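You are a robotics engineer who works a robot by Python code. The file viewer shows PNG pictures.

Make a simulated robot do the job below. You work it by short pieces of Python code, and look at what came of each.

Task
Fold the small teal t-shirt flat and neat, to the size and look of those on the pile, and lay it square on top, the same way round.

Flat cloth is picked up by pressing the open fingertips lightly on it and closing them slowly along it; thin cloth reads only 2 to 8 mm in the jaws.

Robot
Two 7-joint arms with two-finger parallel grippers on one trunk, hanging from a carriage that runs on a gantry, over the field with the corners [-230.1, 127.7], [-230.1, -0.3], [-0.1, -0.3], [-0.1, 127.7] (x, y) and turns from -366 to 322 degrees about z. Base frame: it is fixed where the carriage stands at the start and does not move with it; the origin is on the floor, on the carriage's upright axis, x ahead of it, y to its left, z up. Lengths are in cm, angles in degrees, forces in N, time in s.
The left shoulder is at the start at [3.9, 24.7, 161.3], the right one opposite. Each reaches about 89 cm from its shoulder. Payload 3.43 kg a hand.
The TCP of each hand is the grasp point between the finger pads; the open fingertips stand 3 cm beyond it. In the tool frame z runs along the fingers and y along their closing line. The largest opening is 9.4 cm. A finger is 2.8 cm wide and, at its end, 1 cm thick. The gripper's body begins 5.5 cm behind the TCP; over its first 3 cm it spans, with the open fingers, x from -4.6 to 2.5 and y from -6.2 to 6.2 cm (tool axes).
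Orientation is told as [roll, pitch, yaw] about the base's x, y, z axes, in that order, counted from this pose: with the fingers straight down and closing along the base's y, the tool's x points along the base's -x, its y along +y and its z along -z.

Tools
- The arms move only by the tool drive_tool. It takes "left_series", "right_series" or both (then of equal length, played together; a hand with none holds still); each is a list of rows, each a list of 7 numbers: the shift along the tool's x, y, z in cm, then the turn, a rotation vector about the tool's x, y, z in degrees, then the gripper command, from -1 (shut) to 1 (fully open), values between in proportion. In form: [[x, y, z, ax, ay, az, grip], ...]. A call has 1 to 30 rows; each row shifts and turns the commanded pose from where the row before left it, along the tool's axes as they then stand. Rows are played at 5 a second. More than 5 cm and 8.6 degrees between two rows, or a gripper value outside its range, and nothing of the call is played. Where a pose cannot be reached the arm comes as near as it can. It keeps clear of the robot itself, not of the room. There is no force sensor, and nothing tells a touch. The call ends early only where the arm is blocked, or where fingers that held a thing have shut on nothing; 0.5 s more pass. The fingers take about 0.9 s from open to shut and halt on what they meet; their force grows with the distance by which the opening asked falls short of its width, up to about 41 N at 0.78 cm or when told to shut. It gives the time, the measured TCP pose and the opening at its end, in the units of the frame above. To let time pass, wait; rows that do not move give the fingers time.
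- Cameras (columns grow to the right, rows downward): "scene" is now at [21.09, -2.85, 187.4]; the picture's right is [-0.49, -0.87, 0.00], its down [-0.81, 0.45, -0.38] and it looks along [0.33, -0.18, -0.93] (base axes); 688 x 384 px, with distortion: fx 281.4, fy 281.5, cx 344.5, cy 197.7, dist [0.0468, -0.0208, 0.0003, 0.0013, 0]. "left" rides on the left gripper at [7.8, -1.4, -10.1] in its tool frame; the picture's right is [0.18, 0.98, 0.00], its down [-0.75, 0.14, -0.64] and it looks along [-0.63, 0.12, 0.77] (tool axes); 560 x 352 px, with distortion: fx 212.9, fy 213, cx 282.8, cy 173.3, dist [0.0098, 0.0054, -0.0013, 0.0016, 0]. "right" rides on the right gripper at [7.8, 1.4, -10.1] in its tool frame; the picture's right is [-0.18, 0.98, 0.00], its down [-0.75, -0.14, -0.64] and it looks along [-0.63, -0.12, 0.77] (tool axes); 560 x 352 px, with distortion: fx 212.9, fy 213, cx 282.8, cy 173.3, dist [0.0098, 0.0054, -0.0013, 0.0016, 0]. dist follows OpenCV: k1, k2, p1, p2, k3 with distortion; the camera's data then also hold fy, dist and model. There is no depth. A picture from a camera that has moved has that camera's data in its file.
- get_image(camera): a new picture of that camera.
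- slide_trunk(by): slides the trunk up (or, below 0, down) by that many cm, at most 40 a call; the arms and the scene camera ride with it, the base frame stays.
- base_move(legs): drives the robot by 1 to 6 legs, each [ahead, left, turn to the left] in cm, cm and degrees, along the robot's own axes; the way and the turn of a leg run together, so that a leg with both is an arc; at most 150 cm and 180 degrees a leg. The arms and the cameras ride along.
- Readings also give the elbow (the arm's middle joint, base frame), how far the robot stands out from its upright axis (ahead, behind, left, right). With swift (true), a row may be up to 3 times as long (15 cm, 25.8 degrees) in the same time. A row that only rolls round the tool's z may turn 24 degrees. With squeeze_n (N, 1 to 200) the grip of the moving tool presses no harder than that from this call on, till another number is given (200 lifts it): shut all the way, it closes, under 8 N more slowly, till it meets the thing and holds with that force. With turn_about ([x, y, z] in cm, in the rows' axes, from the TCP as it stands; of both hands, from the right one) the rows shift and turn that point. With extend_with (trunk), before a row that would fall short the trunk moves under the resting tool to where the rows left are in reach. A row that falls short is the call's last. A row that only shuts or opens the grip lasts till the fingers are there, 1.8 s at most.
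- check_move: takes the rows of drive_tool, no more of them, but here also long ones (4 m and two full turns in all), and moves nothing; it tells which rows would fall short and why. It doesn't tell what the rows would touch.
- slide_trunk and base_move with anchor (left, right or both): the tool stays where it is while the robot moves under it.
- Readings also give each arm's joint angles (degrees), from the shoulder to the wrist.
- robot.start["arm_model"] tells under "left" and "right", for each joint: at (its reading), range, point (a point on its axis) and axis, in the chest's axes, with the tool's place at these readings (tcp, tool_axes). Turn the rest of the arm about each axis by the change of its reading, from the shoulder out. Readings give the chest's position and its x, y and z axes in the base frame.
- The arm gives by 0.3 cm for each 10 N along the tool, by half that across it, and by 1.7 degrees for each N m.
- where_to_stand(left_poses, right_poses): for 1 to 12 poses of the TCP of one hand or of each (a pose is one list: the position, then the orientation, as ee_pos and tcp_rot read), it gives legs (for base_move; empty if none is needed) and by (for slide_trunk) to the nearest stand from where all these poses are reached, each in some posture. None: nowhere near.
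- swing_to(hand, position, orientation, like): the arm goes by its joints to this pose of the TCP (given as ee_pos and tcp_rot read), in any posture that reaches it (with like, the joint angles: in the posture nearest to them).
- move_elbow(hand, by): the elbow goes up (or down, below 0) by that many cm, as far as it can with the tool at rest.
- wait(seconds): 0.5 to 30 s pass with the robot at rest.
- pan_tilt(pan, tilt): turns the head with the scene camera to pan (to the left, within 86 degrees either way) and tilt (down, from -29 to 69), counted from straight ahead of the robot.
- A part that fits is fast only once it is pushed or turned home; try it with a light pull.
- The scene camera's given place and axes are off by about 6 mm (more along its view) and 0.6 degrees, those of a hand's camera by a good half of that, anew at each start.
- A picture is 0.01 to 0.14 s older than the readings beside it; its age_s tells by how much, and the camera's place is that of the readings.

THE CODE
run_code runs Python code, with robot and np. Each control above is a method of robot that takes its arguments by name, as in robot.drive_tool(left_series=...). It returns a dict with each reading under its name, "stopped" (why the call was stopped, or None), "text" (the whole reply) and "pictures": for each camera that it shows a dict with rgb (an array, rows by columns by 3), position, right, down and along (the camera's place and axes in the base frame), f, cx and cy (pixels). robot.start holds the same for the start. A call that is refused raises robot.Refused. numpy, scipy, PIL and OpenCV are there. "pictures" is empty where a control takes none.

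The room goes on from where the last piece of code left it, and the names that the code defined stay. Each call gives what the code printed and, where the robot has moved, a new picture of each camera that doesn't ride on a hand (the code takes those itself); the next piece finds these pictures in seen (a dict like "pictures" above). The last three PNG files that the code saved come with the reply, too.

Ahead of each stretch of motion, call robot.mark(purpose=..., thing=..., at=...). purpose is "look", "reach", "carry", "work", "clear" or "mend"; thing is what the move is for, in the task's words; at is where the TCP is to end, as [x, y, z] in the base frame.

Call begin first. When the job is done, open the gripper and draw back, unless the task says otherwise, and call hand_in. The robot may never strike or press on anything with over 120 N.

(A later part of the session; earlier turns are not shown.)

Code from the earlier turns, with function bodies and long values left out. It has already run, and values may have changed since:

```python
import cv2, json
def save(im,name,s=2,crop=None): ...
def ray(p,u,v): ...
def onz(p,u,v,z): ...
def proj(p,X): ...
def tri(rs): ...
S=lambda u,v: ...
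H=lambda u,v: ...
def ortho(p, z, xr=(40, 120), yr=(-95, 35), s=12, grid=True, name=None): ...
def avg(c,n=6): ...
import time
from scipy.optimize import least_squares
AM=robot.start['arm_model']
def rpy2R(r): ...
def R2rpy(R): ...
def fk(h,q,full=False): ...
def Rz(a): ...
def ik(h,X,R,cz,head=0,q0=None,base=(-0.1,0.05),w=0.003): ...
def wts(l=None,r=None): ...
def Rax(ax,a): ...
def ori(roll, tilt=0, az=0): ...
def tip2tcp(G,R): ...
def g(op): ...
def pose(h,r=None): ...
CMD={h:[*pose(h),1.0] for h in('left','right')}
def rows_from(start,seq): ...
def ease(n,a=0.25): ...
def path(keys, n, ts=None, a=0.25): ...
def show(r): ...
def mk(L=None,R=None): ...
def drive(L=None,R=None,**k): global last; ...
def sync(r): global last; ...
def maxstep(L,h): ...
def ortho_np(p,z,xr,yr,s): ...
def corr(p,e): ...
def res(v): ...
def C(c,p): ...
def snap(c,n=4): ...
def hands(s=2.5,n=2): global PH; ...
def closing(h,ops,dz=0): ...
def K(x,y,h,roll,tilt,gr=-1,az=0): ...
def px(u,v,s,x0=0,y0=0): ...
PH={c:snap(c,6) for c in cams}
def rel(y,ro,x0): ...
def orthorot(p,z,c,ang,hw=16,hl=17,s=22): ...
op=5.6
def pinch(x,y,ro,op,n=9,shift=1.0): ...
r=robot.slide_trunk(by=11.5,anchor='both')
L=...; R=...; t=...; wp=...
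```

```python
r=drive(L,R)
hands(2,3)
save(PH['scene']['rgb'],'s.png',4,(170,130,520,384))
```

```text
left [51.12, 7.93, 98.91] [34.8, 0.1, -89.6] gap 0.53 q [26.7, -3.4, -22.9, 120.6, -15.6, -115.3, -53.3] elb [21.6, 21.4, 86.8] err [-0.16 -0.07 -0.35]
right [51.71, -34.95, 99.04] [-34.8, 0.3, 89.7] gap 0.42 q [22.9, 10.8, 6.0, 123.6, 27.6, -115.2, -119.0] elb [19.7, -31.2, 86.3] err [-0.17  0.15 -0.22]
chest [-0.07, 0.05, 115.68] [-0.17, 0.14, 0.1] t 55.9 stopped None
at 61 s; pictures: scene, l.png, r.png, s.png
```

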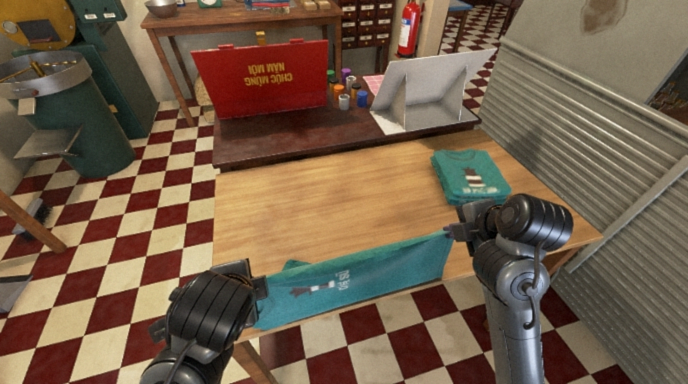

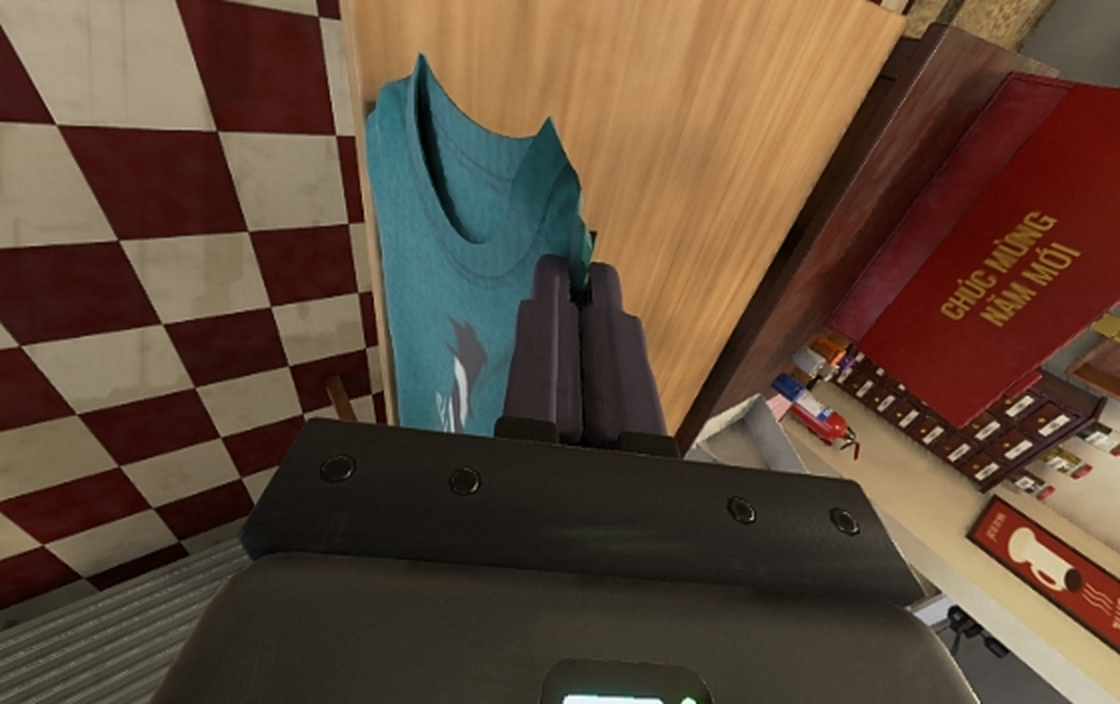

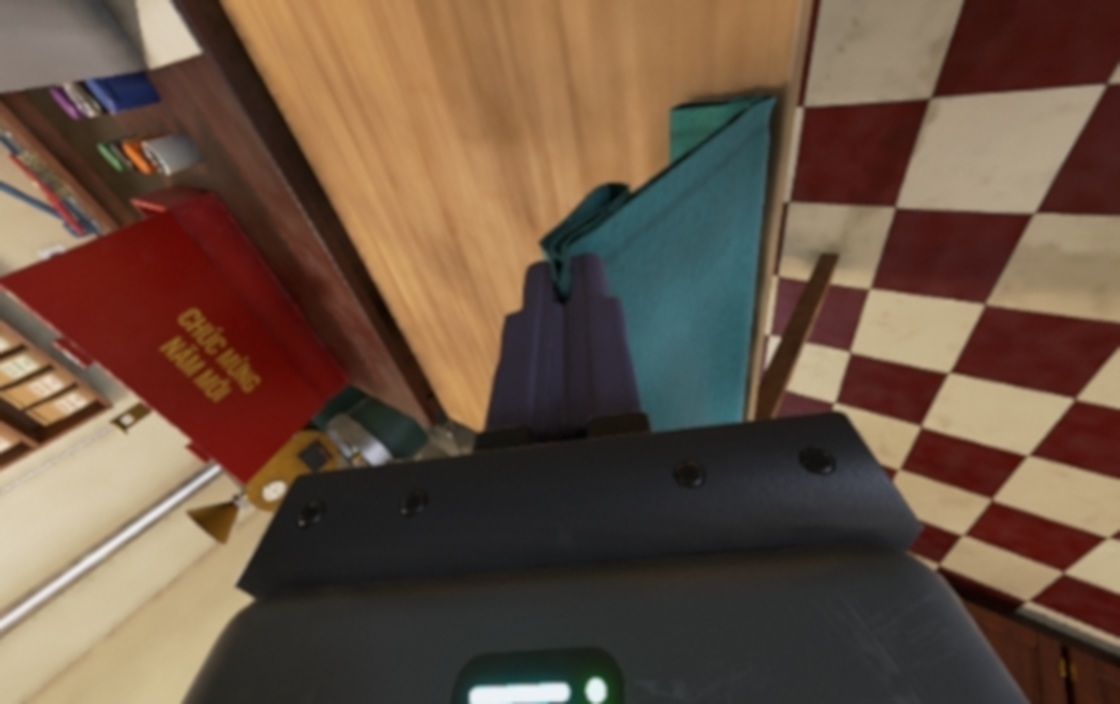

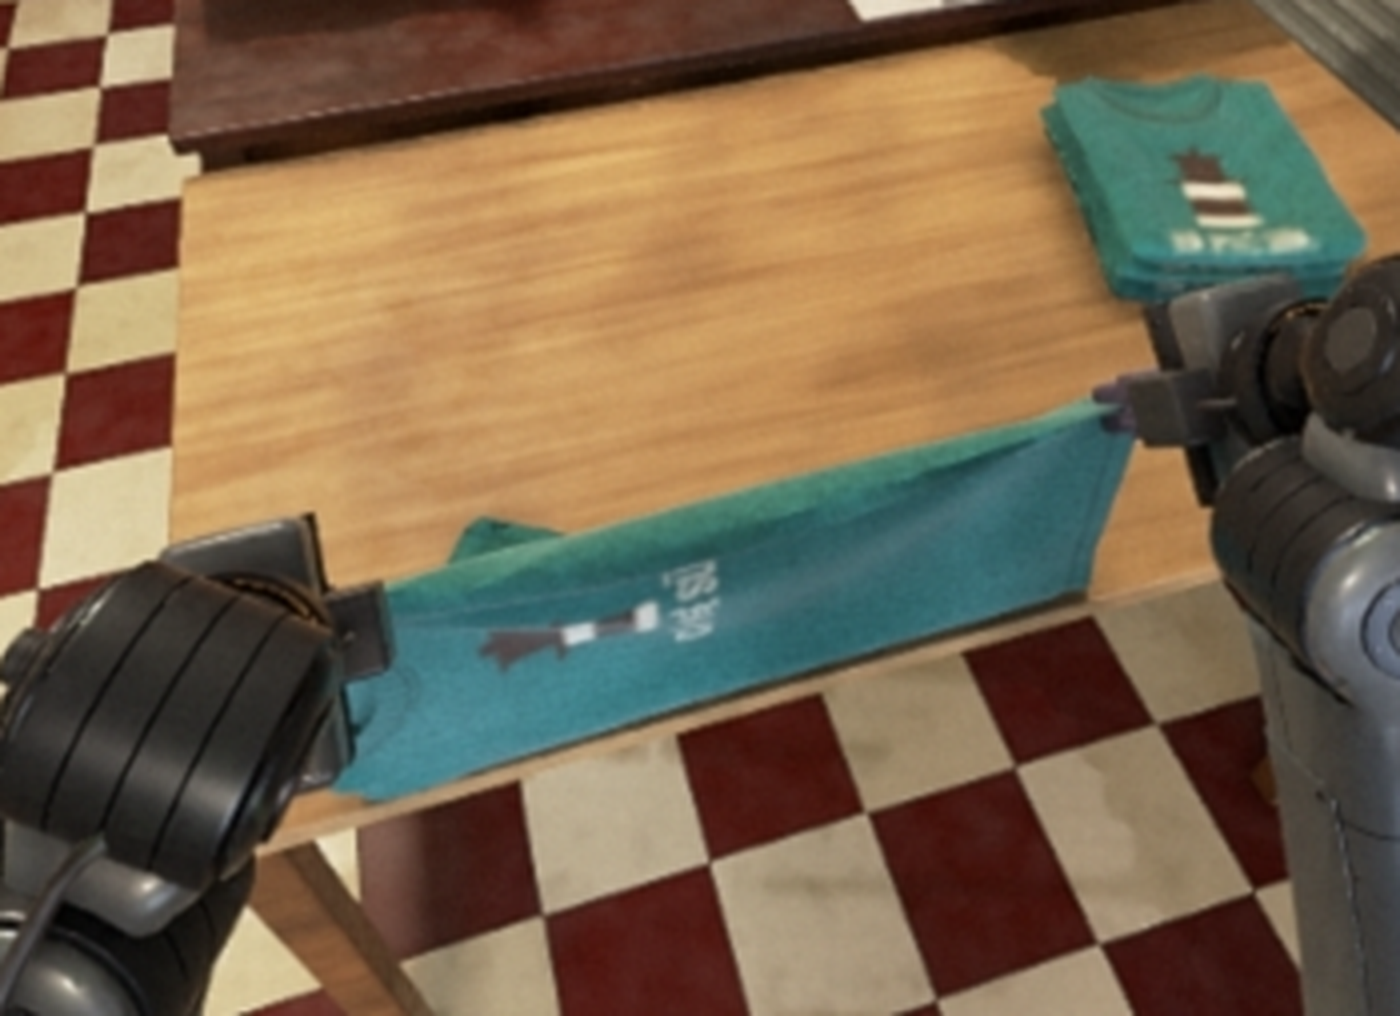

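```python
print('visible tip if on table',onz(PH['scene'],*px(480,517,4,170,130),78.4))
print('first flap corner',onz(PH['right'],*px(671,106,2),78.4),'crest',onz(PH['right'],*px(776,97,2),79))
for T in (42,45,48):
    wp=[(48.7,18.0,T)]
    L=path([CMD['left']]+[K(x,8.0,h,-90,t) for x,h,t in wp],6)
    R=path([CMD['right']]+[K(x+0.6,-35.1,h,90,t) for x,h,t in wp],6)
    wp=[(50,16.2,T-4),(55,12.3,28),(62,6.8,10),(68.4,2.0,-4)]
    ts=[0,2.6,9,18,26]
    L2=path([L[-1]]+[K(x,8.0,h,-90,t) for x,h,t in wp],24,ts=ts,a=0.15)
    R2=path([R[-1]]+[K(x+0.6,-35.1,h,90,t) for x,h,t in wp],24,ts=ts,a=0.15)
    t=robot.check_move(**mk(L+L2,R+R2))['text'];print(T,t)
    if 'every row' in t: break
```

```text
visible tip if on table [67.72525613  0.24926111 78.4       ]
first flap corner [ 57.55775622 -36.41489457  78.4       ] crest [ 51.27057661 -36.62457634  79.        ]
42 every row is in reach
at 61 s; pictures: scene
```

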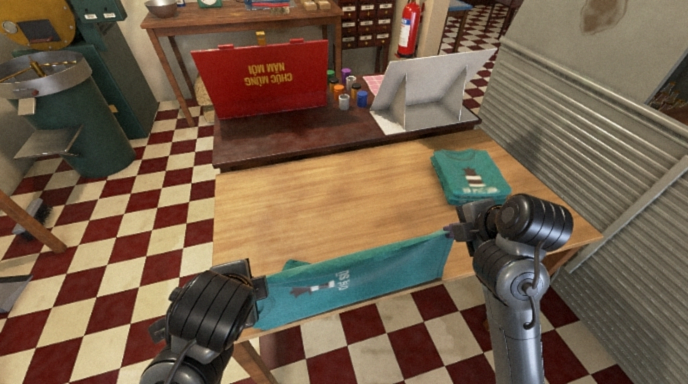

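```python
r=drive(L,R)
hands(2,3)
save(PH['scene']['rgb'],'s.png',4,(170,130,520,384))
```

```text
left [46.59, 7.98, 98.14] [41.6, -0.2, -89.7] gap 0.53 q [20.9, 3.8, -28.9, 131.2, -18.0, -112.3, -44.5] elb [18.6, 25.4, 85.0] err [-0.1  -0.02 -0.29]
right [47.11, -34.95, 98.19] [-41.7, 0.0, 89.8] gap 0.42 q [13.4, 6.0, 10.3, 135.0, 30.0, -110.3, -124.6] elb [14.7, -28.6, 83.7] err [-0.18  0.15 -0.24]
chest [-0.08, 0.06, 115.68] [-0.17, 0.14, 0.1] t 62.2 stopped None
at 69 s; pictures: scene, l.png, r.png, s.png
```

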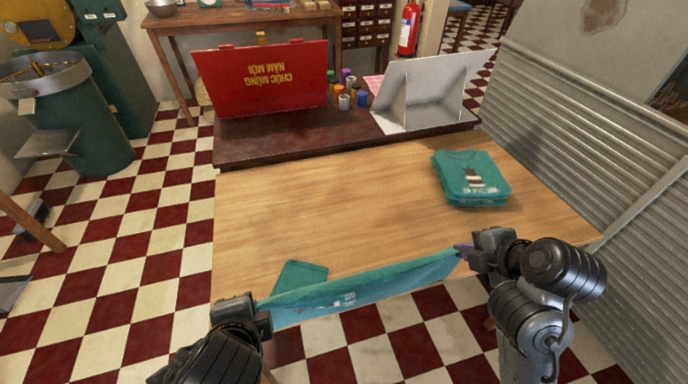

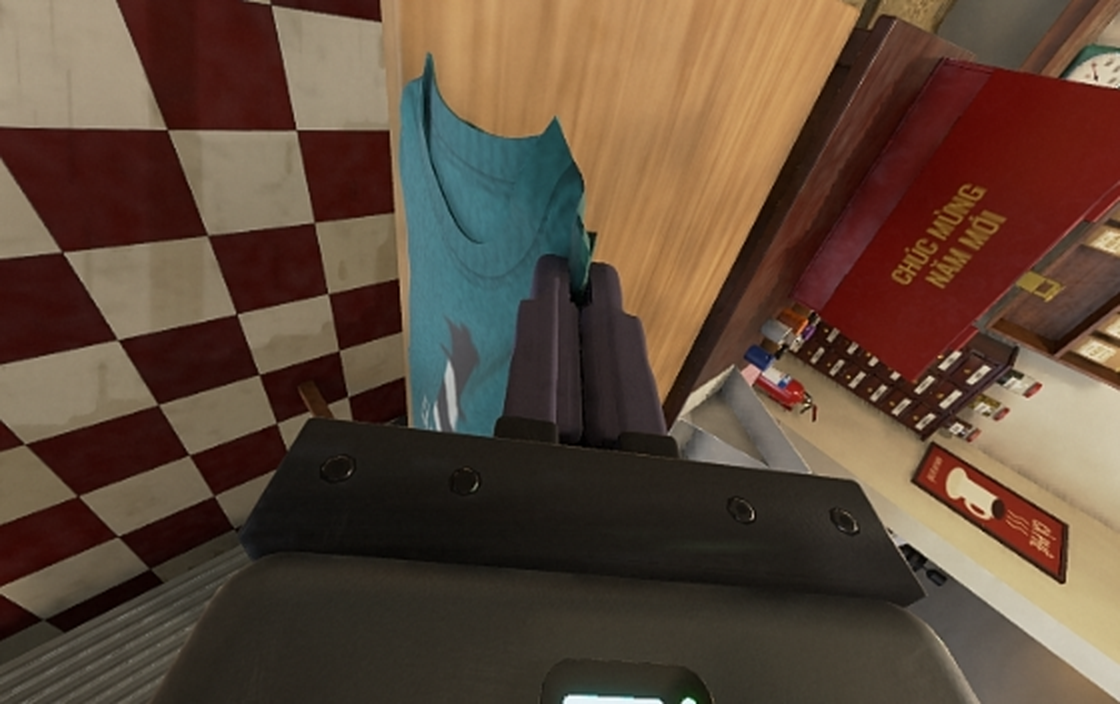

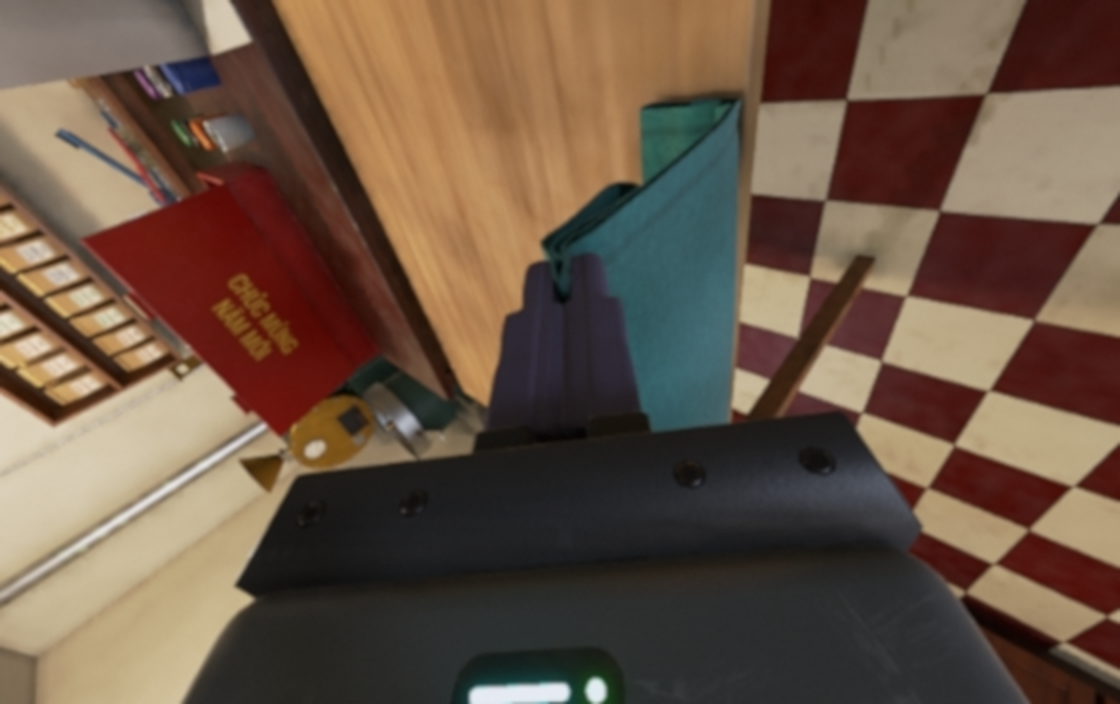

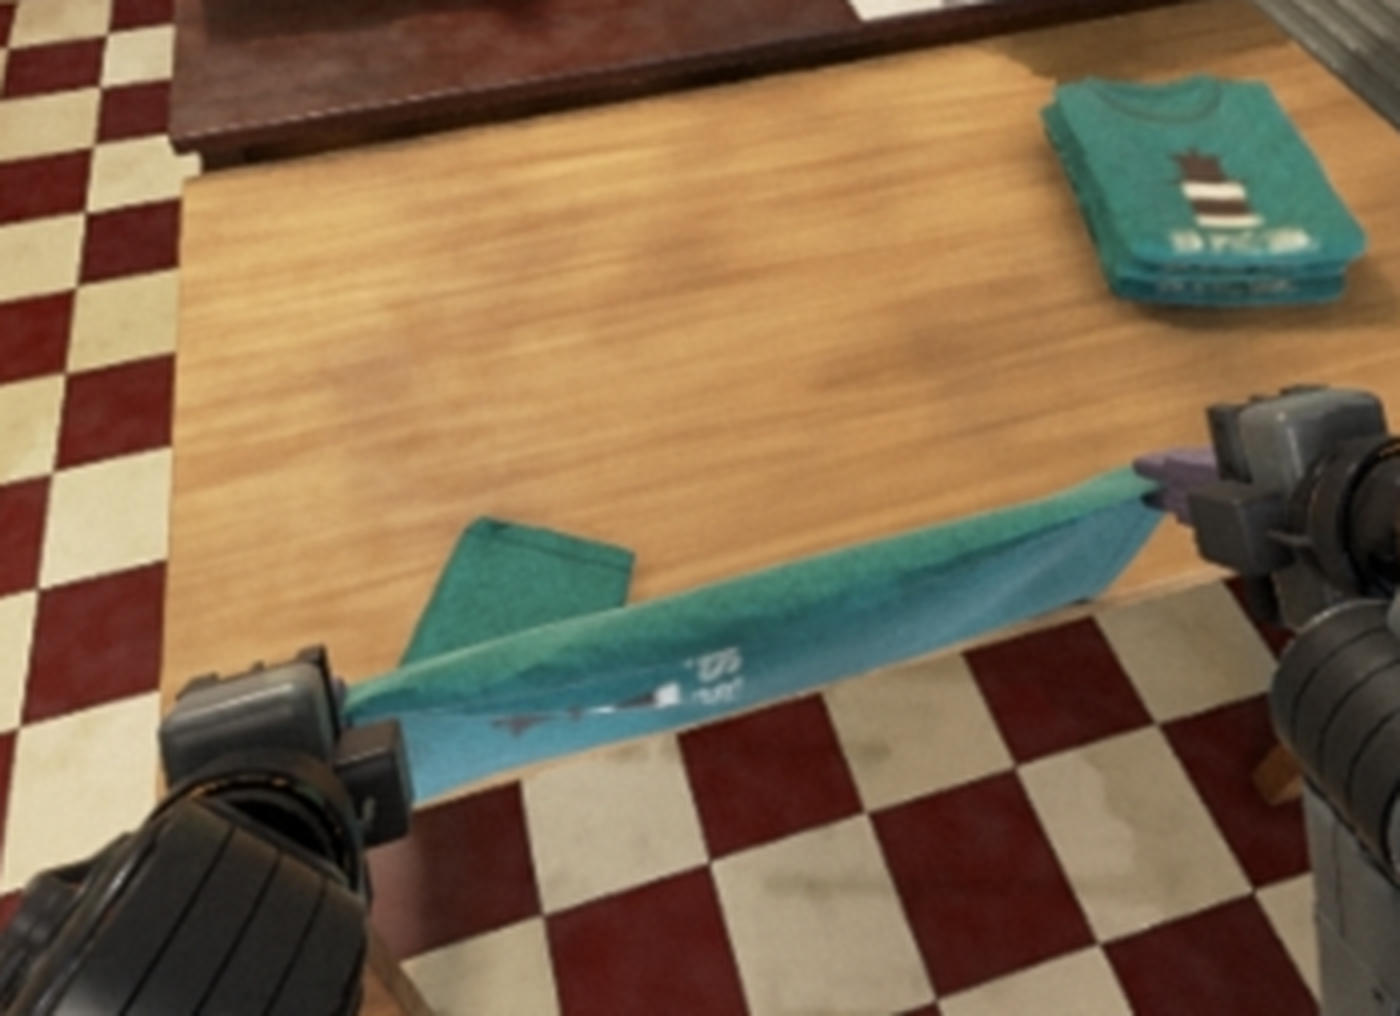

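```python
t=robot.check_move(**mk(L2,R2))['text'];print(t)
if 'every row' in t:
    robot.mark(purpose='work',thing='teal t-shirt: fold the far side under',at=[float(v) for v in L2[-1][0].round(1)])
    r=drive(L2,R2)
    hands(2,3)
    save(PH['scene']['rgb'],'s.png',5,(200,160,480,345))
```

```text
every row is in reach
left [68.39, 8.02, 82.81] [-4.0, 0.1, -89.8] gap 0.53 q [63.1, -12.3, -4.2, 28.4, -8.8, -96.2, -68.1] elb [34.81, 17.2, 103.5] err [-0.22  0.02 -0.38]
right [68.98, -35.01, 82.87] [4.3, 0.2, 89.9] gap 0.42 q [61.1, 7.2, 0.7, 32.9, 14.2, -98.7, -110.7] elb [34.9, -28.8, 102.2] err [-0.23  0.09 -0.32]
chest [-0.11, 0.06, 115.68] [-0.17, 0.14, 0.1] t 78.0 stopped None
at 78 s; pictures: scene, l.png, r.png, s.png
```

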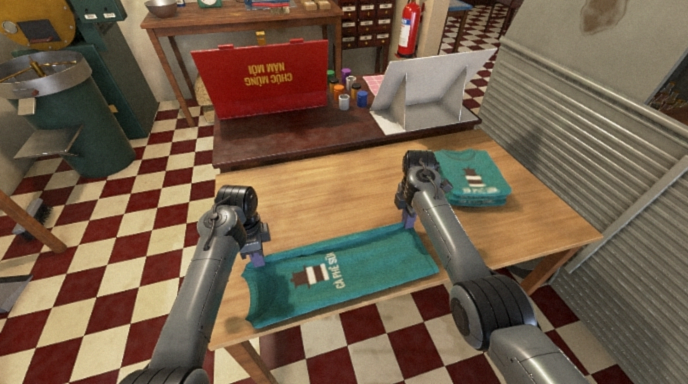

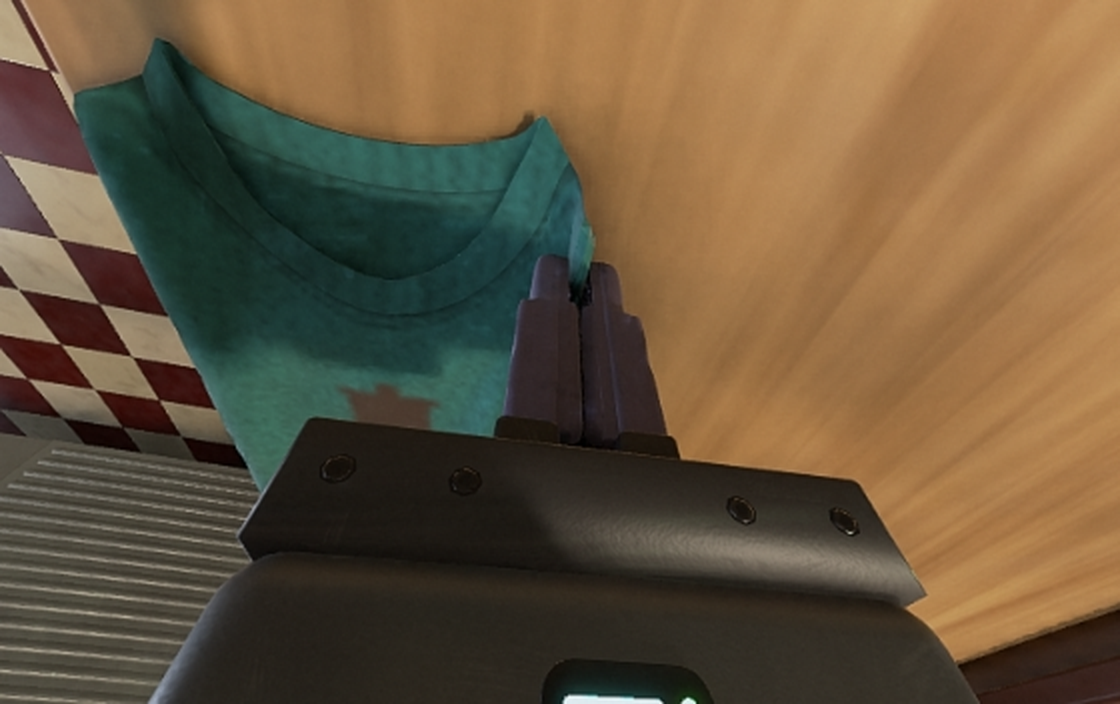

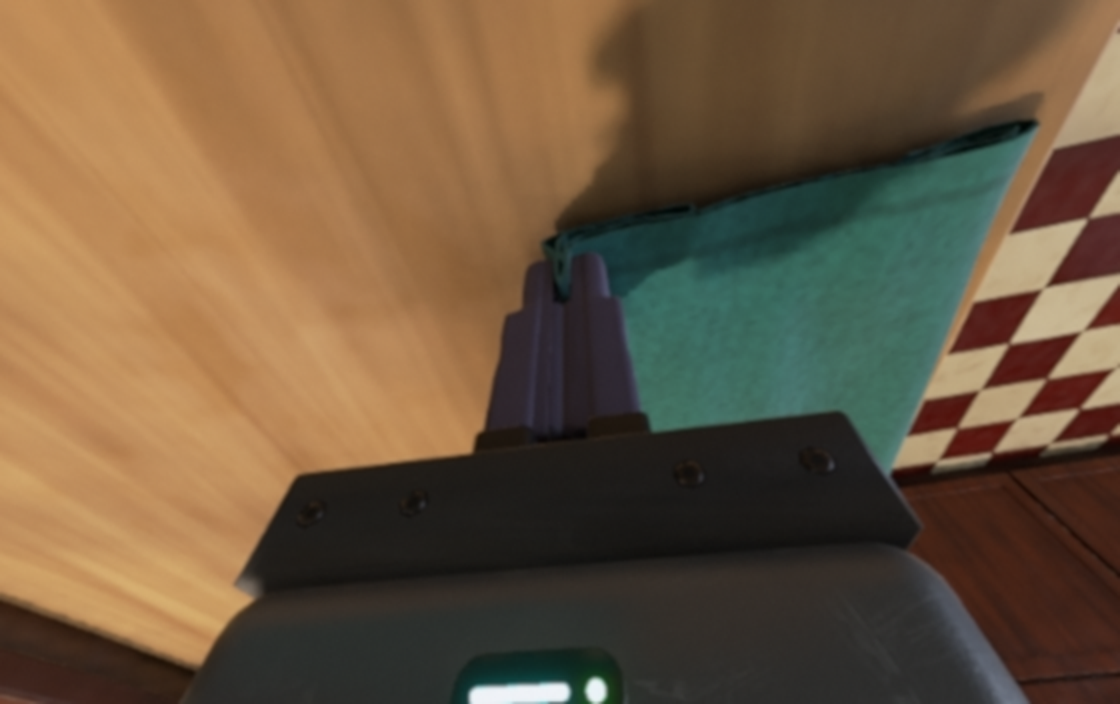

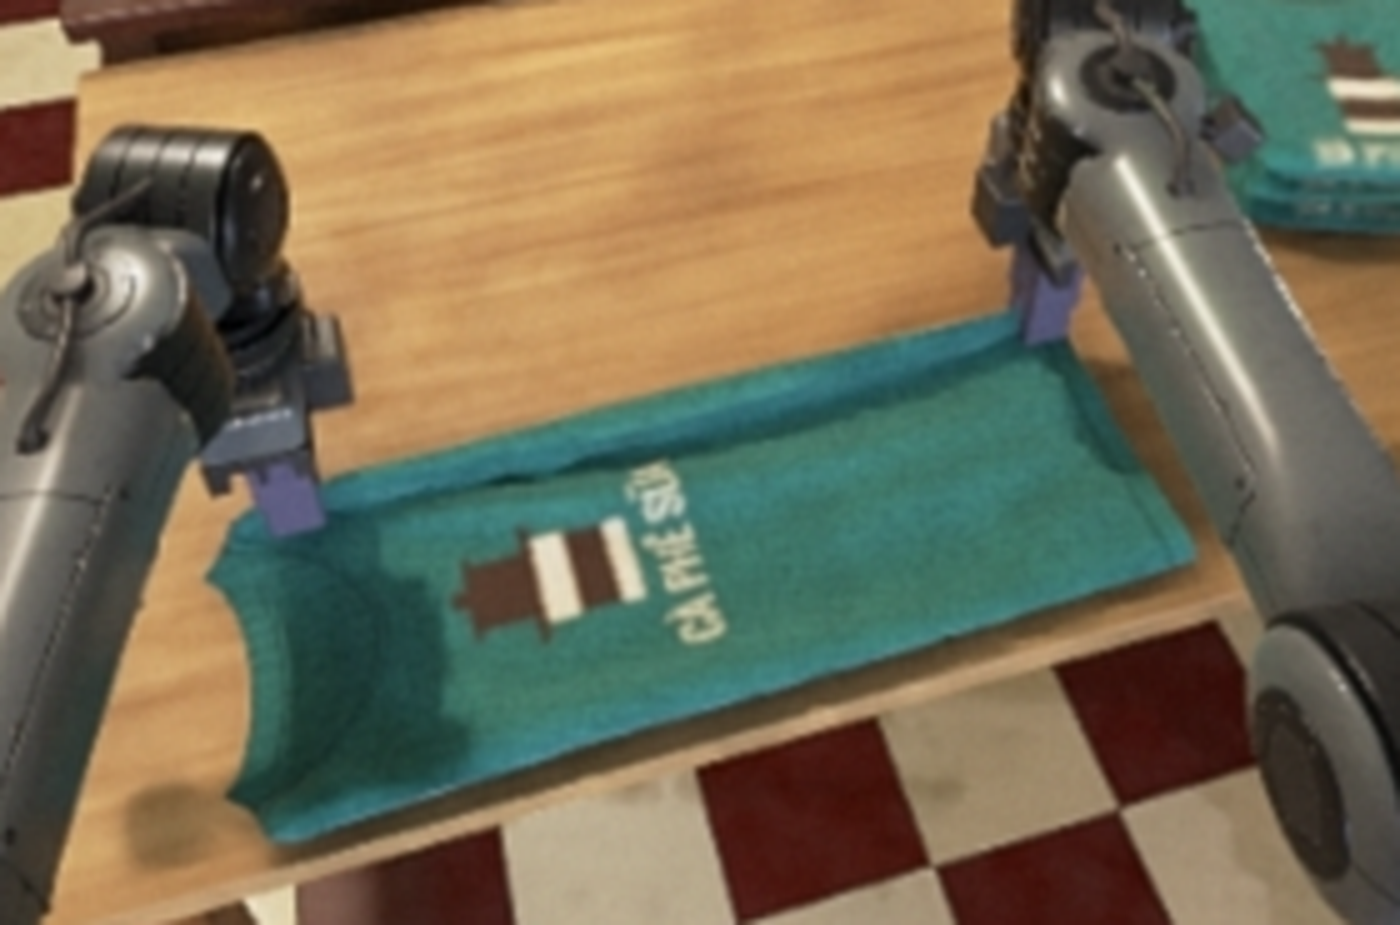

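```python
def rel2(y,ro,x0):
    w=[(0.0,2.0,-3,2.0),(0.3,2.0,-1,3.0),(0.9,2.05,1,4.0),(1.5,2.1,3,4.5),(2.1,2.1,5,4.5),(2.8,2.1,7,4.5),(3.4,2.05,8,4.5),(3.9,1.9,9,4.5),(4.1,1.7,9,4.5),(4.1,1.55,9,4.5),(4.1,1.56,9,4.5),(4.1,2.3,10,4.5),(3.9,4,13,4.5),(3.0,6.5,17,4.5),(1.5,8.5,20,4.5)]
    return [K(x0+d,y,h,ro,t,g(o)) for d,h,t,o in w]
L=rel2(8.0,-90,68.4);R=rel2(-35.1,90,69.0)
t=robot.check_move(**mk(L,R))['text'];print(t)
if 'every row' in t:
    robot.mark(purpose='clear',thing='teal t-shirt: let go of the far fold and brush it flat',at=[float(v) for v in L[-1][0].round(1)])
    r=drive(L,R)
    hands(2,4)
    ortho(PH['scene'],78.9,(45,85),(-45,22),20,name='o1.png')
```

```text
every row is in reach
left [68.73, 8.09, 89.13] [19.7, -0.1, -89.8] gap 4.48 q [46.2, -8.2, -13.0, 68.5, -12.3, -96.2, -62.4] elb [30.1, 19.2, 94.7] err [-0.14  0.09 -0.39]
right [69.32, -35.05, 89.24] [-19.7, 0.1, 89.8] gap 4.45 q [45.1, 5.2, 6.3, 70.9, 15.4, -96.9, -113.1] elb [30.0, -28.0, 94.1] err [-0.15  0.05 -0.28]
chest [-0.04, 0.06, 115.68] [-0.17, 0.14, 0.1] t 81.6 stopped None
at 82 s; pictures: scene, l.png, r.png, o1.png
```

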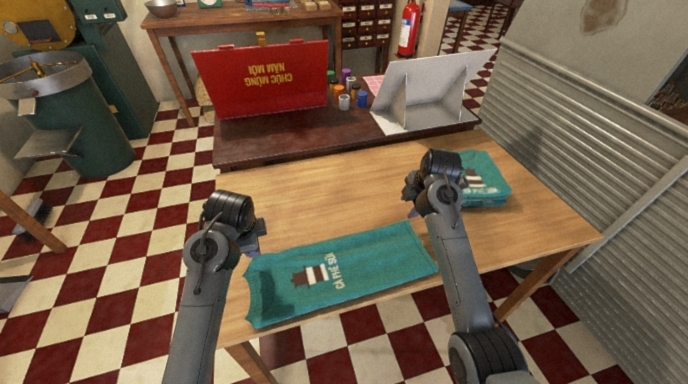

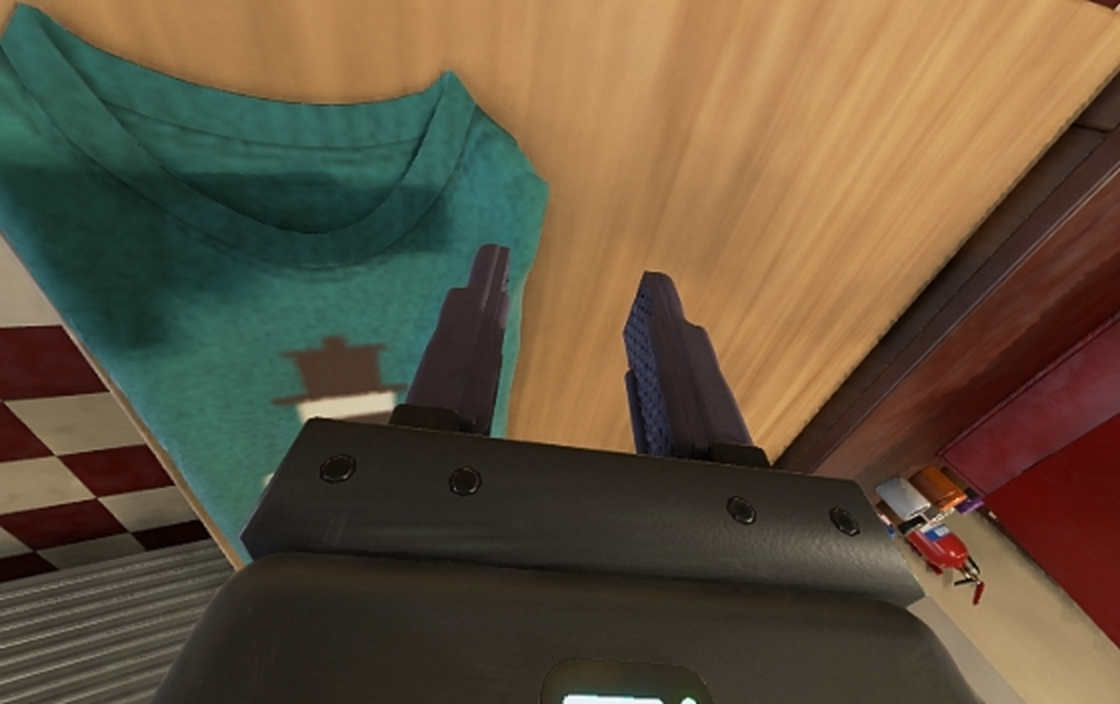

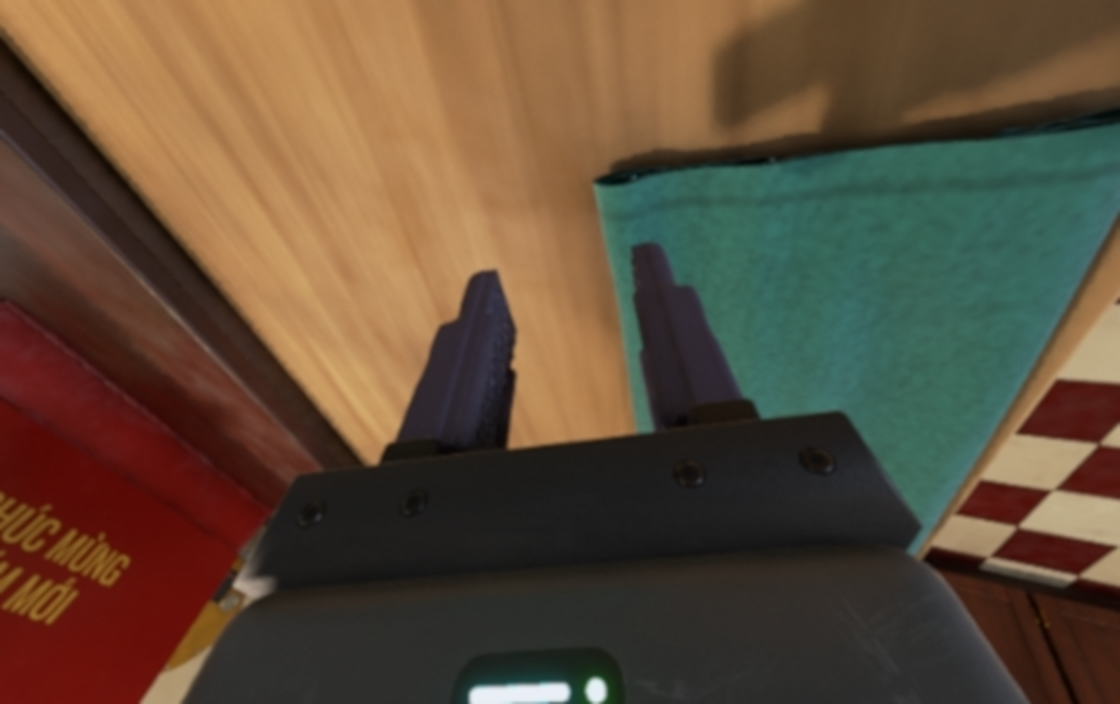

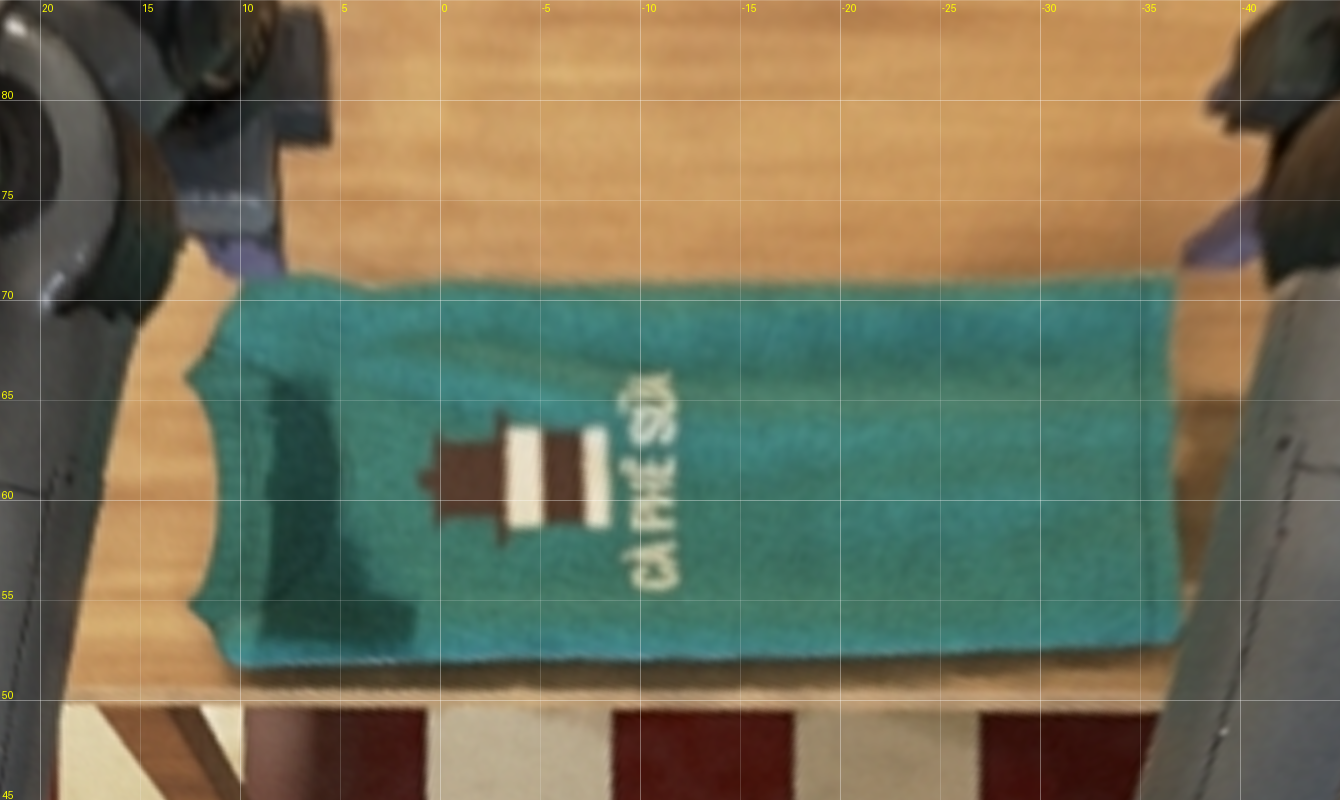

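```python
P7=dict(PH)
op=7.0
ym=-12.9
def trial(lro,ltilt,rro,rtilt,xl=54.3,xr=68.3,n=24):
    L=path([CMD['left'],K(58,-2,8,(lro-90)/2,20,g(op)),K(xl,ym,2.5,lro,ltilt,g(op))],n,a=0.1)
    R=path([CMD['right'],K(69.5,-25,7,(rro+90)/2,8,g(op)),K(xr,ym,2.5,rro,rtilt,g(op))],n,a=0.1)
    return L,R,robot.check_move(**mk(L,R))['text']
for a in [(0,0,179,0),(0,15,179,0),(0,30,179,0),(0,15,0,0),(0,30,0,0)]:
    print(a,trial(*a)[2],'\n')
```

```text
(0, 0, 179, 0) left hand would fall short: row 11, 12, 13, 14, 15, 16, 17, 18, 19, 20, 21, 22, 23, 24 (row 11: the arm would meet the robot's body; short by 1.1 cm and 4.0 degrees; no clear posture reaches the last pose from here; it does with the tool turned by [-15.0, 0.0, 0.0] degrees about the base axes; with extend_with the robot looks for a place from which the rows are in reach) 

(0, 15, 179, 0) left hand would fall short: row 11, 12, 13, 14, 15, 16, 17, 18, 19, 20, 21, 22, 23, 24 (row 11: the arm would meet the robot's body; short by 1.2 cm and 4.0 degrees; another posture of the arm reaches the last pose; with extend_with the robot looks for a place from which the rows are in reach) 

(0, 30, 179, 0) left hand would fall short: row 11, 12, 13, 14, 15, 16, 17, 18, 19, 20, 21, 22, 23, 24 (row 11: the arm would meet the robot's body; short by 1.2 cm and 4.0 degrees; another posture of the arm reaches the last pose; with extend_with the robot looks for a place from which the rows are in reach) 

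(0, 15, 0, 0) left hand would fall short: row 11, 12, 13, 14, 15, 16, 17, 18, 19, 20, 21, 22, 23, 24 (row 11: the arm would meet the robot's body; short by 1.2 cm and 4.0 degrees; another posture of the arm reaches the last pose; with extend_with the robot looks for a place from which the rows are in reach) 

(0, 30, 0, 0) left hand would fall short: row 11, 12, 13, 14, 15, 16, 17, 18, 19, 20, 21, 22, 23, 24 (row 11: the arm would meet the robot's body; short by 1.2 cm and 4.0 degrees; another posture of the arm reaches the last pose; with extend_with the robot looks for a place from which the rows are in reach)
at 82 s; pictures: scene
```

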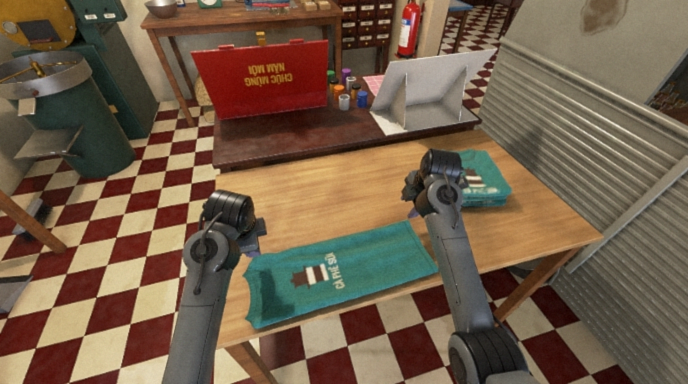

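```python
def ikfix(h,X,R,cz,head,q5,q0,base=(-0.1,0.05)):
    m=AM[h];lo,hi=np.array(m['range']).T;idx=[0,1,2,3,5,6]
    Xc=Rz(-head)@(np.array(X,float)-[base[0],base[1],cz]);Rc=Rz(-head)@R
    def full(v): q=np.zeros(7);q[idx]=v;q[4]=q5;return q
    def f(v):
        x,r=fk(h,full(v));return np.r_[x-Xc,cv2.Rodrigues(r@Rc.T)[0].ravel()*30]
    s=least_squares(f,np.clip(np.array(q0,float)[idx],lo[idx]+1.1,hi[idx]-1.1),bounds=(lo[idx]+1,hi[idx]-1),max_nfev=60)
    return full(s.x),np.linalg.norm(s.fun)
def caps(h,q,cz,head,base=(-0.1,0.05)):
    X,R,ps=fk(h,q,True);T=lambda p:Rz(head)@p+[base[0],base[1],cz]
    ax6=np.cross(ps[5]-ps[4],R[:,2]);ax6=ax6/(np.linalg.norm(ax6)+1e-9)
    c=[(ps[1],ps[3],5.5),(ps[3],ps[4],4.8),(ps[4],ps[5],4.5),(ps[5]-2*ax6,ps[5]+2*ax6,4.8),(ps[5],X-10*R[:,2],4),(X+R@[-1,-4,-8],X+R@[-1,4,-8],3.6),(X+R@[7.8,0,-10.5],X+R@[4,0,-14],2.2),(X+R@[0,-4,0],X+R@[0,4,0],2)]
    return [(T(a),T(b),r) for a,b,r in c]
def segd(a,b,c,d):
    t=np.linspace(0,1,14)[:,None];A=a+(b-a)*t;B=c+(d-c)*t
    return np.linalg.norm(A[:,None]-B[None],axis=2).min()
def clear(cl,cr): return min(segd(a,b,c,d)-r-s for a,b,r in cl for c,d,s in cr)
def manifold(h,P,cz,head,base=(-0.1,0.05)):
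    out=[];q,_,_=ik(h,P[0],P[1],cz,head,[45,10,-30 if h=='left' else 30,70,0,-90,0 if h=='left' else -100],base)
    for q5 in range(-80,81,20):
        qq,e=ikfix(h,P[0],P[1],cz,head,q5,q,base)
        if e<0.1: out.append(qq)
    return out
for cz,head,lt,rro in [(115.7,0,15,179),(115.7,0,25,179),(115.7,0,25,0),(115.7,-8,25,179),(122,0,25,179),(115.7,8,25,179)]:
    Ls=manifold('left',K(54.3,ym,0.3,0,lt),cz,head);Rs=manifold('right',K(68.3,ym,0.3,rro,0),cz,head)
    print('==',cz,head,lt,rro)
    for ql in Ls: print(' L',ql.round(0),caps('left',ql,cz,head)[0][1].round(0),[round(clear(caps('left',ql,cz,head),caps('right',qr,cz,head)),1) for qr in Rs])
    for qr in Rs: print(' R',qr.round(0),caps('right',qr,cz,head)[0][1].round(0))
```

```text
== 115.7 0 15 179
 L [ 41. -22. -27.  61. -60. -97.  93.] [26. 11. 94.] [np.float64(-3.0), np.float64(-4.7), np.float64(-6.2)]
 L [ 37. -20. -31.  67. -40. -98.  76.] [25. 11. 92.] [np.float64(-3.0), np.float64(-4.6), np.float64(-6.2)]
 L [ 35. -19. -36.  70. -20. -98.  60.] [24. 12. 91.] [np.float64(-3.5), np.float64(-5.2), np.float64(-6.7)]
 L [ 35. -18. -41.  71.   0. -98.  44.] [24. 12. 91.] [np.float64(-4.0), np.float64(-5.7), np.float64(-7.2)]
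 L [ 36. -18. -45.  70.  20. -98.  28.] [24. 12. 91.] [np.float64(-4.3), np.float64(-6.1), np.float64(-7.6)]
 L [ 38. -20. -49.  67.  40. -98.  12.] [25. 11. 92.] [np.float64(-4.5), np.float64(-6.3), np.float64(-7.6)]
 R [  59.   -6.   -0.   34.  -40.  -95. -134.] [ 34. -21. 101.]
 R [  55.   -8.   -2.   42.  -20.  -98. -152.] [ 33. -20.  99.]
 R [  54.   -8.   -6.   44.    0.  -98. -169.] [ 33. -19.  98.]
== 115.7 0 25 179
 L [ 48. -15. -45.  62. -80. -84. 126.] [29. 14. 96.] [np.float64(-3.6), np.float64(-5.3), np.float64(-6.7)]
 L [ 40. -15. -40.  69. -60. -91. 102.] [27. 14. 93.] [np.float64(-2.9), np.float64(-4.6), np.float64(-6.2)]
 L [ 37. -13. -43.  74. -40. -93.  84.] [25. 15. 91.] [np.float64(-2.3), np.float64(-4.0), np.float64(-5.5)]
 L [ 35. -12. -46.  77. -20. -93.  67.] [24. 15. 90.] [np.float64(-2.3), np.float64(-4.4), np.float64(-5.7)]
 L [ 35. -12. -50.  78.   0. -93.  51.] [24. 15. 90.] [np.float64(-2.8), np.float64(-4.9), np.float64(-6.2)]
 L [ 35. -12. -54.  77.  20. -93.  35.] [24. 15. 90.] [np.float64(-3.3), np.float64(-5.3), np.float64(-6.6)]
 L [ 36. -14. -58.  74.  40. -93.  19.] [24. 14. 91.] [np.float64(-3.7), np.float64(-5.6), np.float64(-7.0)]
 L [ 37. -18. -59.  69.  60. -91.   0.] [24. 12. 92.] [np.float64(-4.0), np.float64(-5.9), np.float64(-7.4)]
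 R [  59.   -6.   -0.   34.  -40.  -95. -134.] [ 34. -21. 101.]
 R [  55.   -8.   -2.   42.  -20.  -98. -152.] [ 33. -20.  99.]
 R [  54.   -8.   -6.   44.    0.  -98. -169.] [ 33. -19.  98.]
== 115.7 0 25 0
 L [ 48. -15. -45.  62. -80. -84. 126.] [29. 14. 96.] [np.float64(-3.6), np.float64(-5.3), np.float64(-6.7), np.float64(-8.0), np.float64(-8.1)]
 L [ 40. -15. -40.  69. -60. -91. 102.] [27. 14. 93.] [np.float64(-2.9), np.float64(-4.6), np.float64(-6.1), np.float64(-7.6), np.float64(-8.2)]
 L [ 37. -13. -43.  74. -40. -93.  84.] [25. 15. 91.] [np.float64(-2.3), np.float64(-4.0), np.float64(-5.5), np.float64(-7.1), np.float64(-7.9)]
 L [ 35. -12. -46.  77. -20. -93.  67.] [24. 15. 90.] [np.float64(-2.3), np.float64(-4.4), np.float64(-5.7), np.float64(-6.8), np.float64(-7.5)]
 L [ 35. -12. -50.  78.   0. -93.  51.] [24. 15. 90.] [np.float64(-2.8), np.float64(-4.9), np.float64(-6.2), np.float64(-7.3), np.float64(-7.2)]
 L [ 35. -12. -54.  77.  20. -93.  35.] [24. 15. 90.] [np.float64(-3.3), np.float64(-5.3), np.float64(-6.6), np.float64(-7.6), np.float64(-7.1)]
 L [ 36. -14. -58.  74.  40. -93.  19.] [24. 14. 91.] [np.float64(-3.7), np.float64(-5.6), np.float64(-7.0), np.float64(-7.8), np.float64(-7.2)]
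 L [ 37. -18. -59.  69.  60. -91.   0.] [24. 12. 92.] [np.float64(-4.0), np.float64(-5.9), np.float64(-7.4), np.float64(-8.4), np.float64(-7.3)]
 R [ 59.  -6.  -0.  34. -40. -95.  45.] [ 34. -21. 101.]
 R [ 55.  -8.  -2.  42. -20. -98.  27.] [ 33. -20.  99.]
 R [ 54.  -8.  -6.  44.   0. -98.  10.] [ 33. -19.  98.]
 R [ 55.  -9. -10.  42.  20. -98.  -7.] [ 33. -19.  99.]
 R [ 59. -12. -11.  34.  40. -95. -25.] [ 34. -17. 101.]
== 115.7 -8 25 179
 L [  37.  -14.  -27.   73.  -80. -100.  117.] [27. 11. 91.] []
 L [ 34. -11. -31.  79. -60. -98. 100.] [27. 13. 90.] []
 L [ 32.  -8. -36.  83. -40. -97.  84.] [26. 15. 89.] []
 L [ 32.  -6. -41.  85. -20. -97.  69.] [26. 16. 88.] []
 L [ 32.  -4. -47.  86.   0. -97.  54.] [26. 16. 88.] []
 L [ 34.  -4. -52.  85.  20. -97.  39.] [27. 16. 89.] []
 L [ 36.  -5. -57.  83.  40. -97.  24.] [27. 16. 89.] []
 L [ 38.  -6. -61.  79.  60. -98.   8.] [28. 14. 91.] []
 L [  42.   -9.  -64.   73.   80. -100.   -9.] [29. 12. 92.] []
== 122 0 25 179
 L [ 48. -10. -58.  61. -60. -74. 116.] [ 29.  16. 101.] [np.float64(-3.1), np.float64(-4.9)]
 L [ 39. -10. -52.  67. -40. -82.  92.] [26. 16. 98.] [np.float64(-2.6), np.float64(-4.5)]
 L [ 35. -10. -52.  70. -20. -84.  72.] [24. 16. 96.] [np.float64(-2.0), np.float64(-3.9)]
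 L [ 33. -11. -53.  72.   0. -85.  54.] [23. 16. 95.] [np.float64(-1.6), np.float64(-3.4)]
 L [ 31. -13. -55.  70.  20. -84.  36.] [22. 15. 95.] [np.float64(-2.0), np.float64(-3.7)]
 L [ 30. -17. -54.  67.  40. -82.  16.] [21. 13. 96.] [np.float64(-2.5), np.float64(-4.2)]
 R [  57.   -6.   -6.   29.  -20.  -86. -151.] [ 34. -21. 106.]
 R [  54.   -8.   -6.   33.    0.  -88. -169.] [ 33. -19. 105.]
== 115.7 8 25 179
 L [ 47. -21. -50.  59. -60. -82. 105.] [26. 14. 96.] [np.float64(-0.6), np.float64(-3.4), np.float64(-4.0), np.float64(-4.5), np.float64(-5.2)]
 L [ 41. -20. -49.  65. -40. -87.  84.] [24. 14. 94.] [np.float64(0.1), np.float64(-3.1), np.float64(-4.0), np.float64(-4.5), np.float64(-5.0)]
 L [ 38. -19. -51.  69. -20. -89.  66.] [23. 15. 92.] [np.float64(0.3), np.float64(-3.7), np.float64(-4.6), np.float64(-5.0), np.float64(-5.6)]
 L [ 36. -19. -54.  70.   0. -89.  49.] [22. 14. 92.] [np.float64(-0.2), np.float64(-4.2), np.float64(-5.0), np.float64(-5.5), np.float64(-5.9)]
 L [ 35. -21. -57.  69.  20. -89.  32.] [22. 13. 92.] [np.float64(-0.7), np.float64(-4.7), np.float64(-5.3), np.float64(-5.8), np.float64(-6.1)]
 R [ 64.   5.   2.  26. -80. -89. -96.] [ 39. -22. 104.]
 R [  53.   -2.   15.   45.  -60. -105. -119.] [ 36. -20.  98.]
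 R [  49.   -3.   11.   54.  -40. -105. -137.] [ 34. -19.  96.]
 R [  46.   -2.    5.   58.  -20. -105. -153.] [ 33. -19.  94.]
 R [  45.   -1.   -1.   60.    0. -105. -169.] [ 33. -19.  94.]
at 82 s; pictures: none, as the robot has not moved
```

```python
import itertools
t0=time.time()
def best_post(h,P,cz,head,base,q5s=(-40,0,40)):
    out=[];q,e,a=ik(h,P[0],P[1],cz,head,[45,10,-30 if h=='left' else 30,70,0,-90,0],base)
    if e>0.3: return out
    for q5 in q5s:
        qq,e=ikfix(h,P[0],P[1],cz,head,q5,q,base)
        if e<0.1: out.append(qq)
    return out
rs=[]
for head,cz in itertools.product((-25,-15,-5,5),(106,116,126)):
    A={t:best_post('left',K(53.8,ym,0.3,0,t),cz,head,(-.1,.05)) for t in (20,40,60)}
    B={t:best_post('right',K(68.8,ym,0.3,0,t),cz,head,(-.1,.05)) for t in (-10,0,15,30)}
    for ta,qa in A.items():
        for tb,qb in B.items():
            for ql in qa:
                for qr in qb:
                    qr2=qr.copy();qr2[6]-=180
                    rs.append((round(clear(caps('left',ql,cz,head),caps('right',qr2,cz,head)),1),head,cz,ta,tb,ql.round(0),qr2.round(0)))
rs=[r for r in rs if r[5][1]>-10]
rs.sort(key=lambda r:-r[0])
print('right far');[print(r) for r in rs[:8]]
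print(time.time()-t0)
```

```text
right far
(np.float64(9.7), -5, 126, 60, 15, array([  48.,   -0., -109.,   71.,   40.,  -75.,   73.]), array([  56.,   -4.,  -32.,   29.,  -40.,  -60., -122.]))
(np.float64(9.1), -5, 126, 60, 15, array([  58.,   -0., -112.,   75.,    0.,  -80.,  115.]), array([  56.,   -4.,  -32.,   29.,  -40.,  -60., -122.]))
(np.float64(8.2), -15, 116, 60, 15, array([  63.,   13., -110.,   95.,   40.,  -95.,   77.]), array([  72.,  -18.,  -29.,   10.,  -40.,  -60., -127.]))
(np.float64(8.0), -15, 116, 60, 15, array([ 56.,  14., -88.,  95., -40., -95., 136.]), array([  72.,  -18.,  -29.,   10.,  -40.,  -60., -127.]))
(np.float64(7.9), -5, 126, 60, 30, array([  58.,   -0., -112.,   75.,    0.,  -80.,  115.]), array([ 53.,  10., -59.,  53., -40., -47., -96.]))
(np.float64(7.9), -5, 126, 60, 30, array([  48.,   -0., -109.,   71.,   40.,  -75.,   73.]), array([ 53.,  10., -59.,  53., -40., -47., -96.]))
(np.float64(7.8), -15, 116, 60, 15, array([ 60.,  17., -99.,  98.,   0., -94., 107.]), array([  72.,  -18.,  -29.,   10.,  -40.,  -60., -127.]))
(np.float64(7.8), -15, 126, 60, 30, array([  58.,   10., -111.,   83.,    0.,  -86.,  118.]), array([ 64.,  -9., -79.,  28., -40., -29., -89.]))
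5.850644111633301
at 82 s; pictures: none, as the robot has not moved
```

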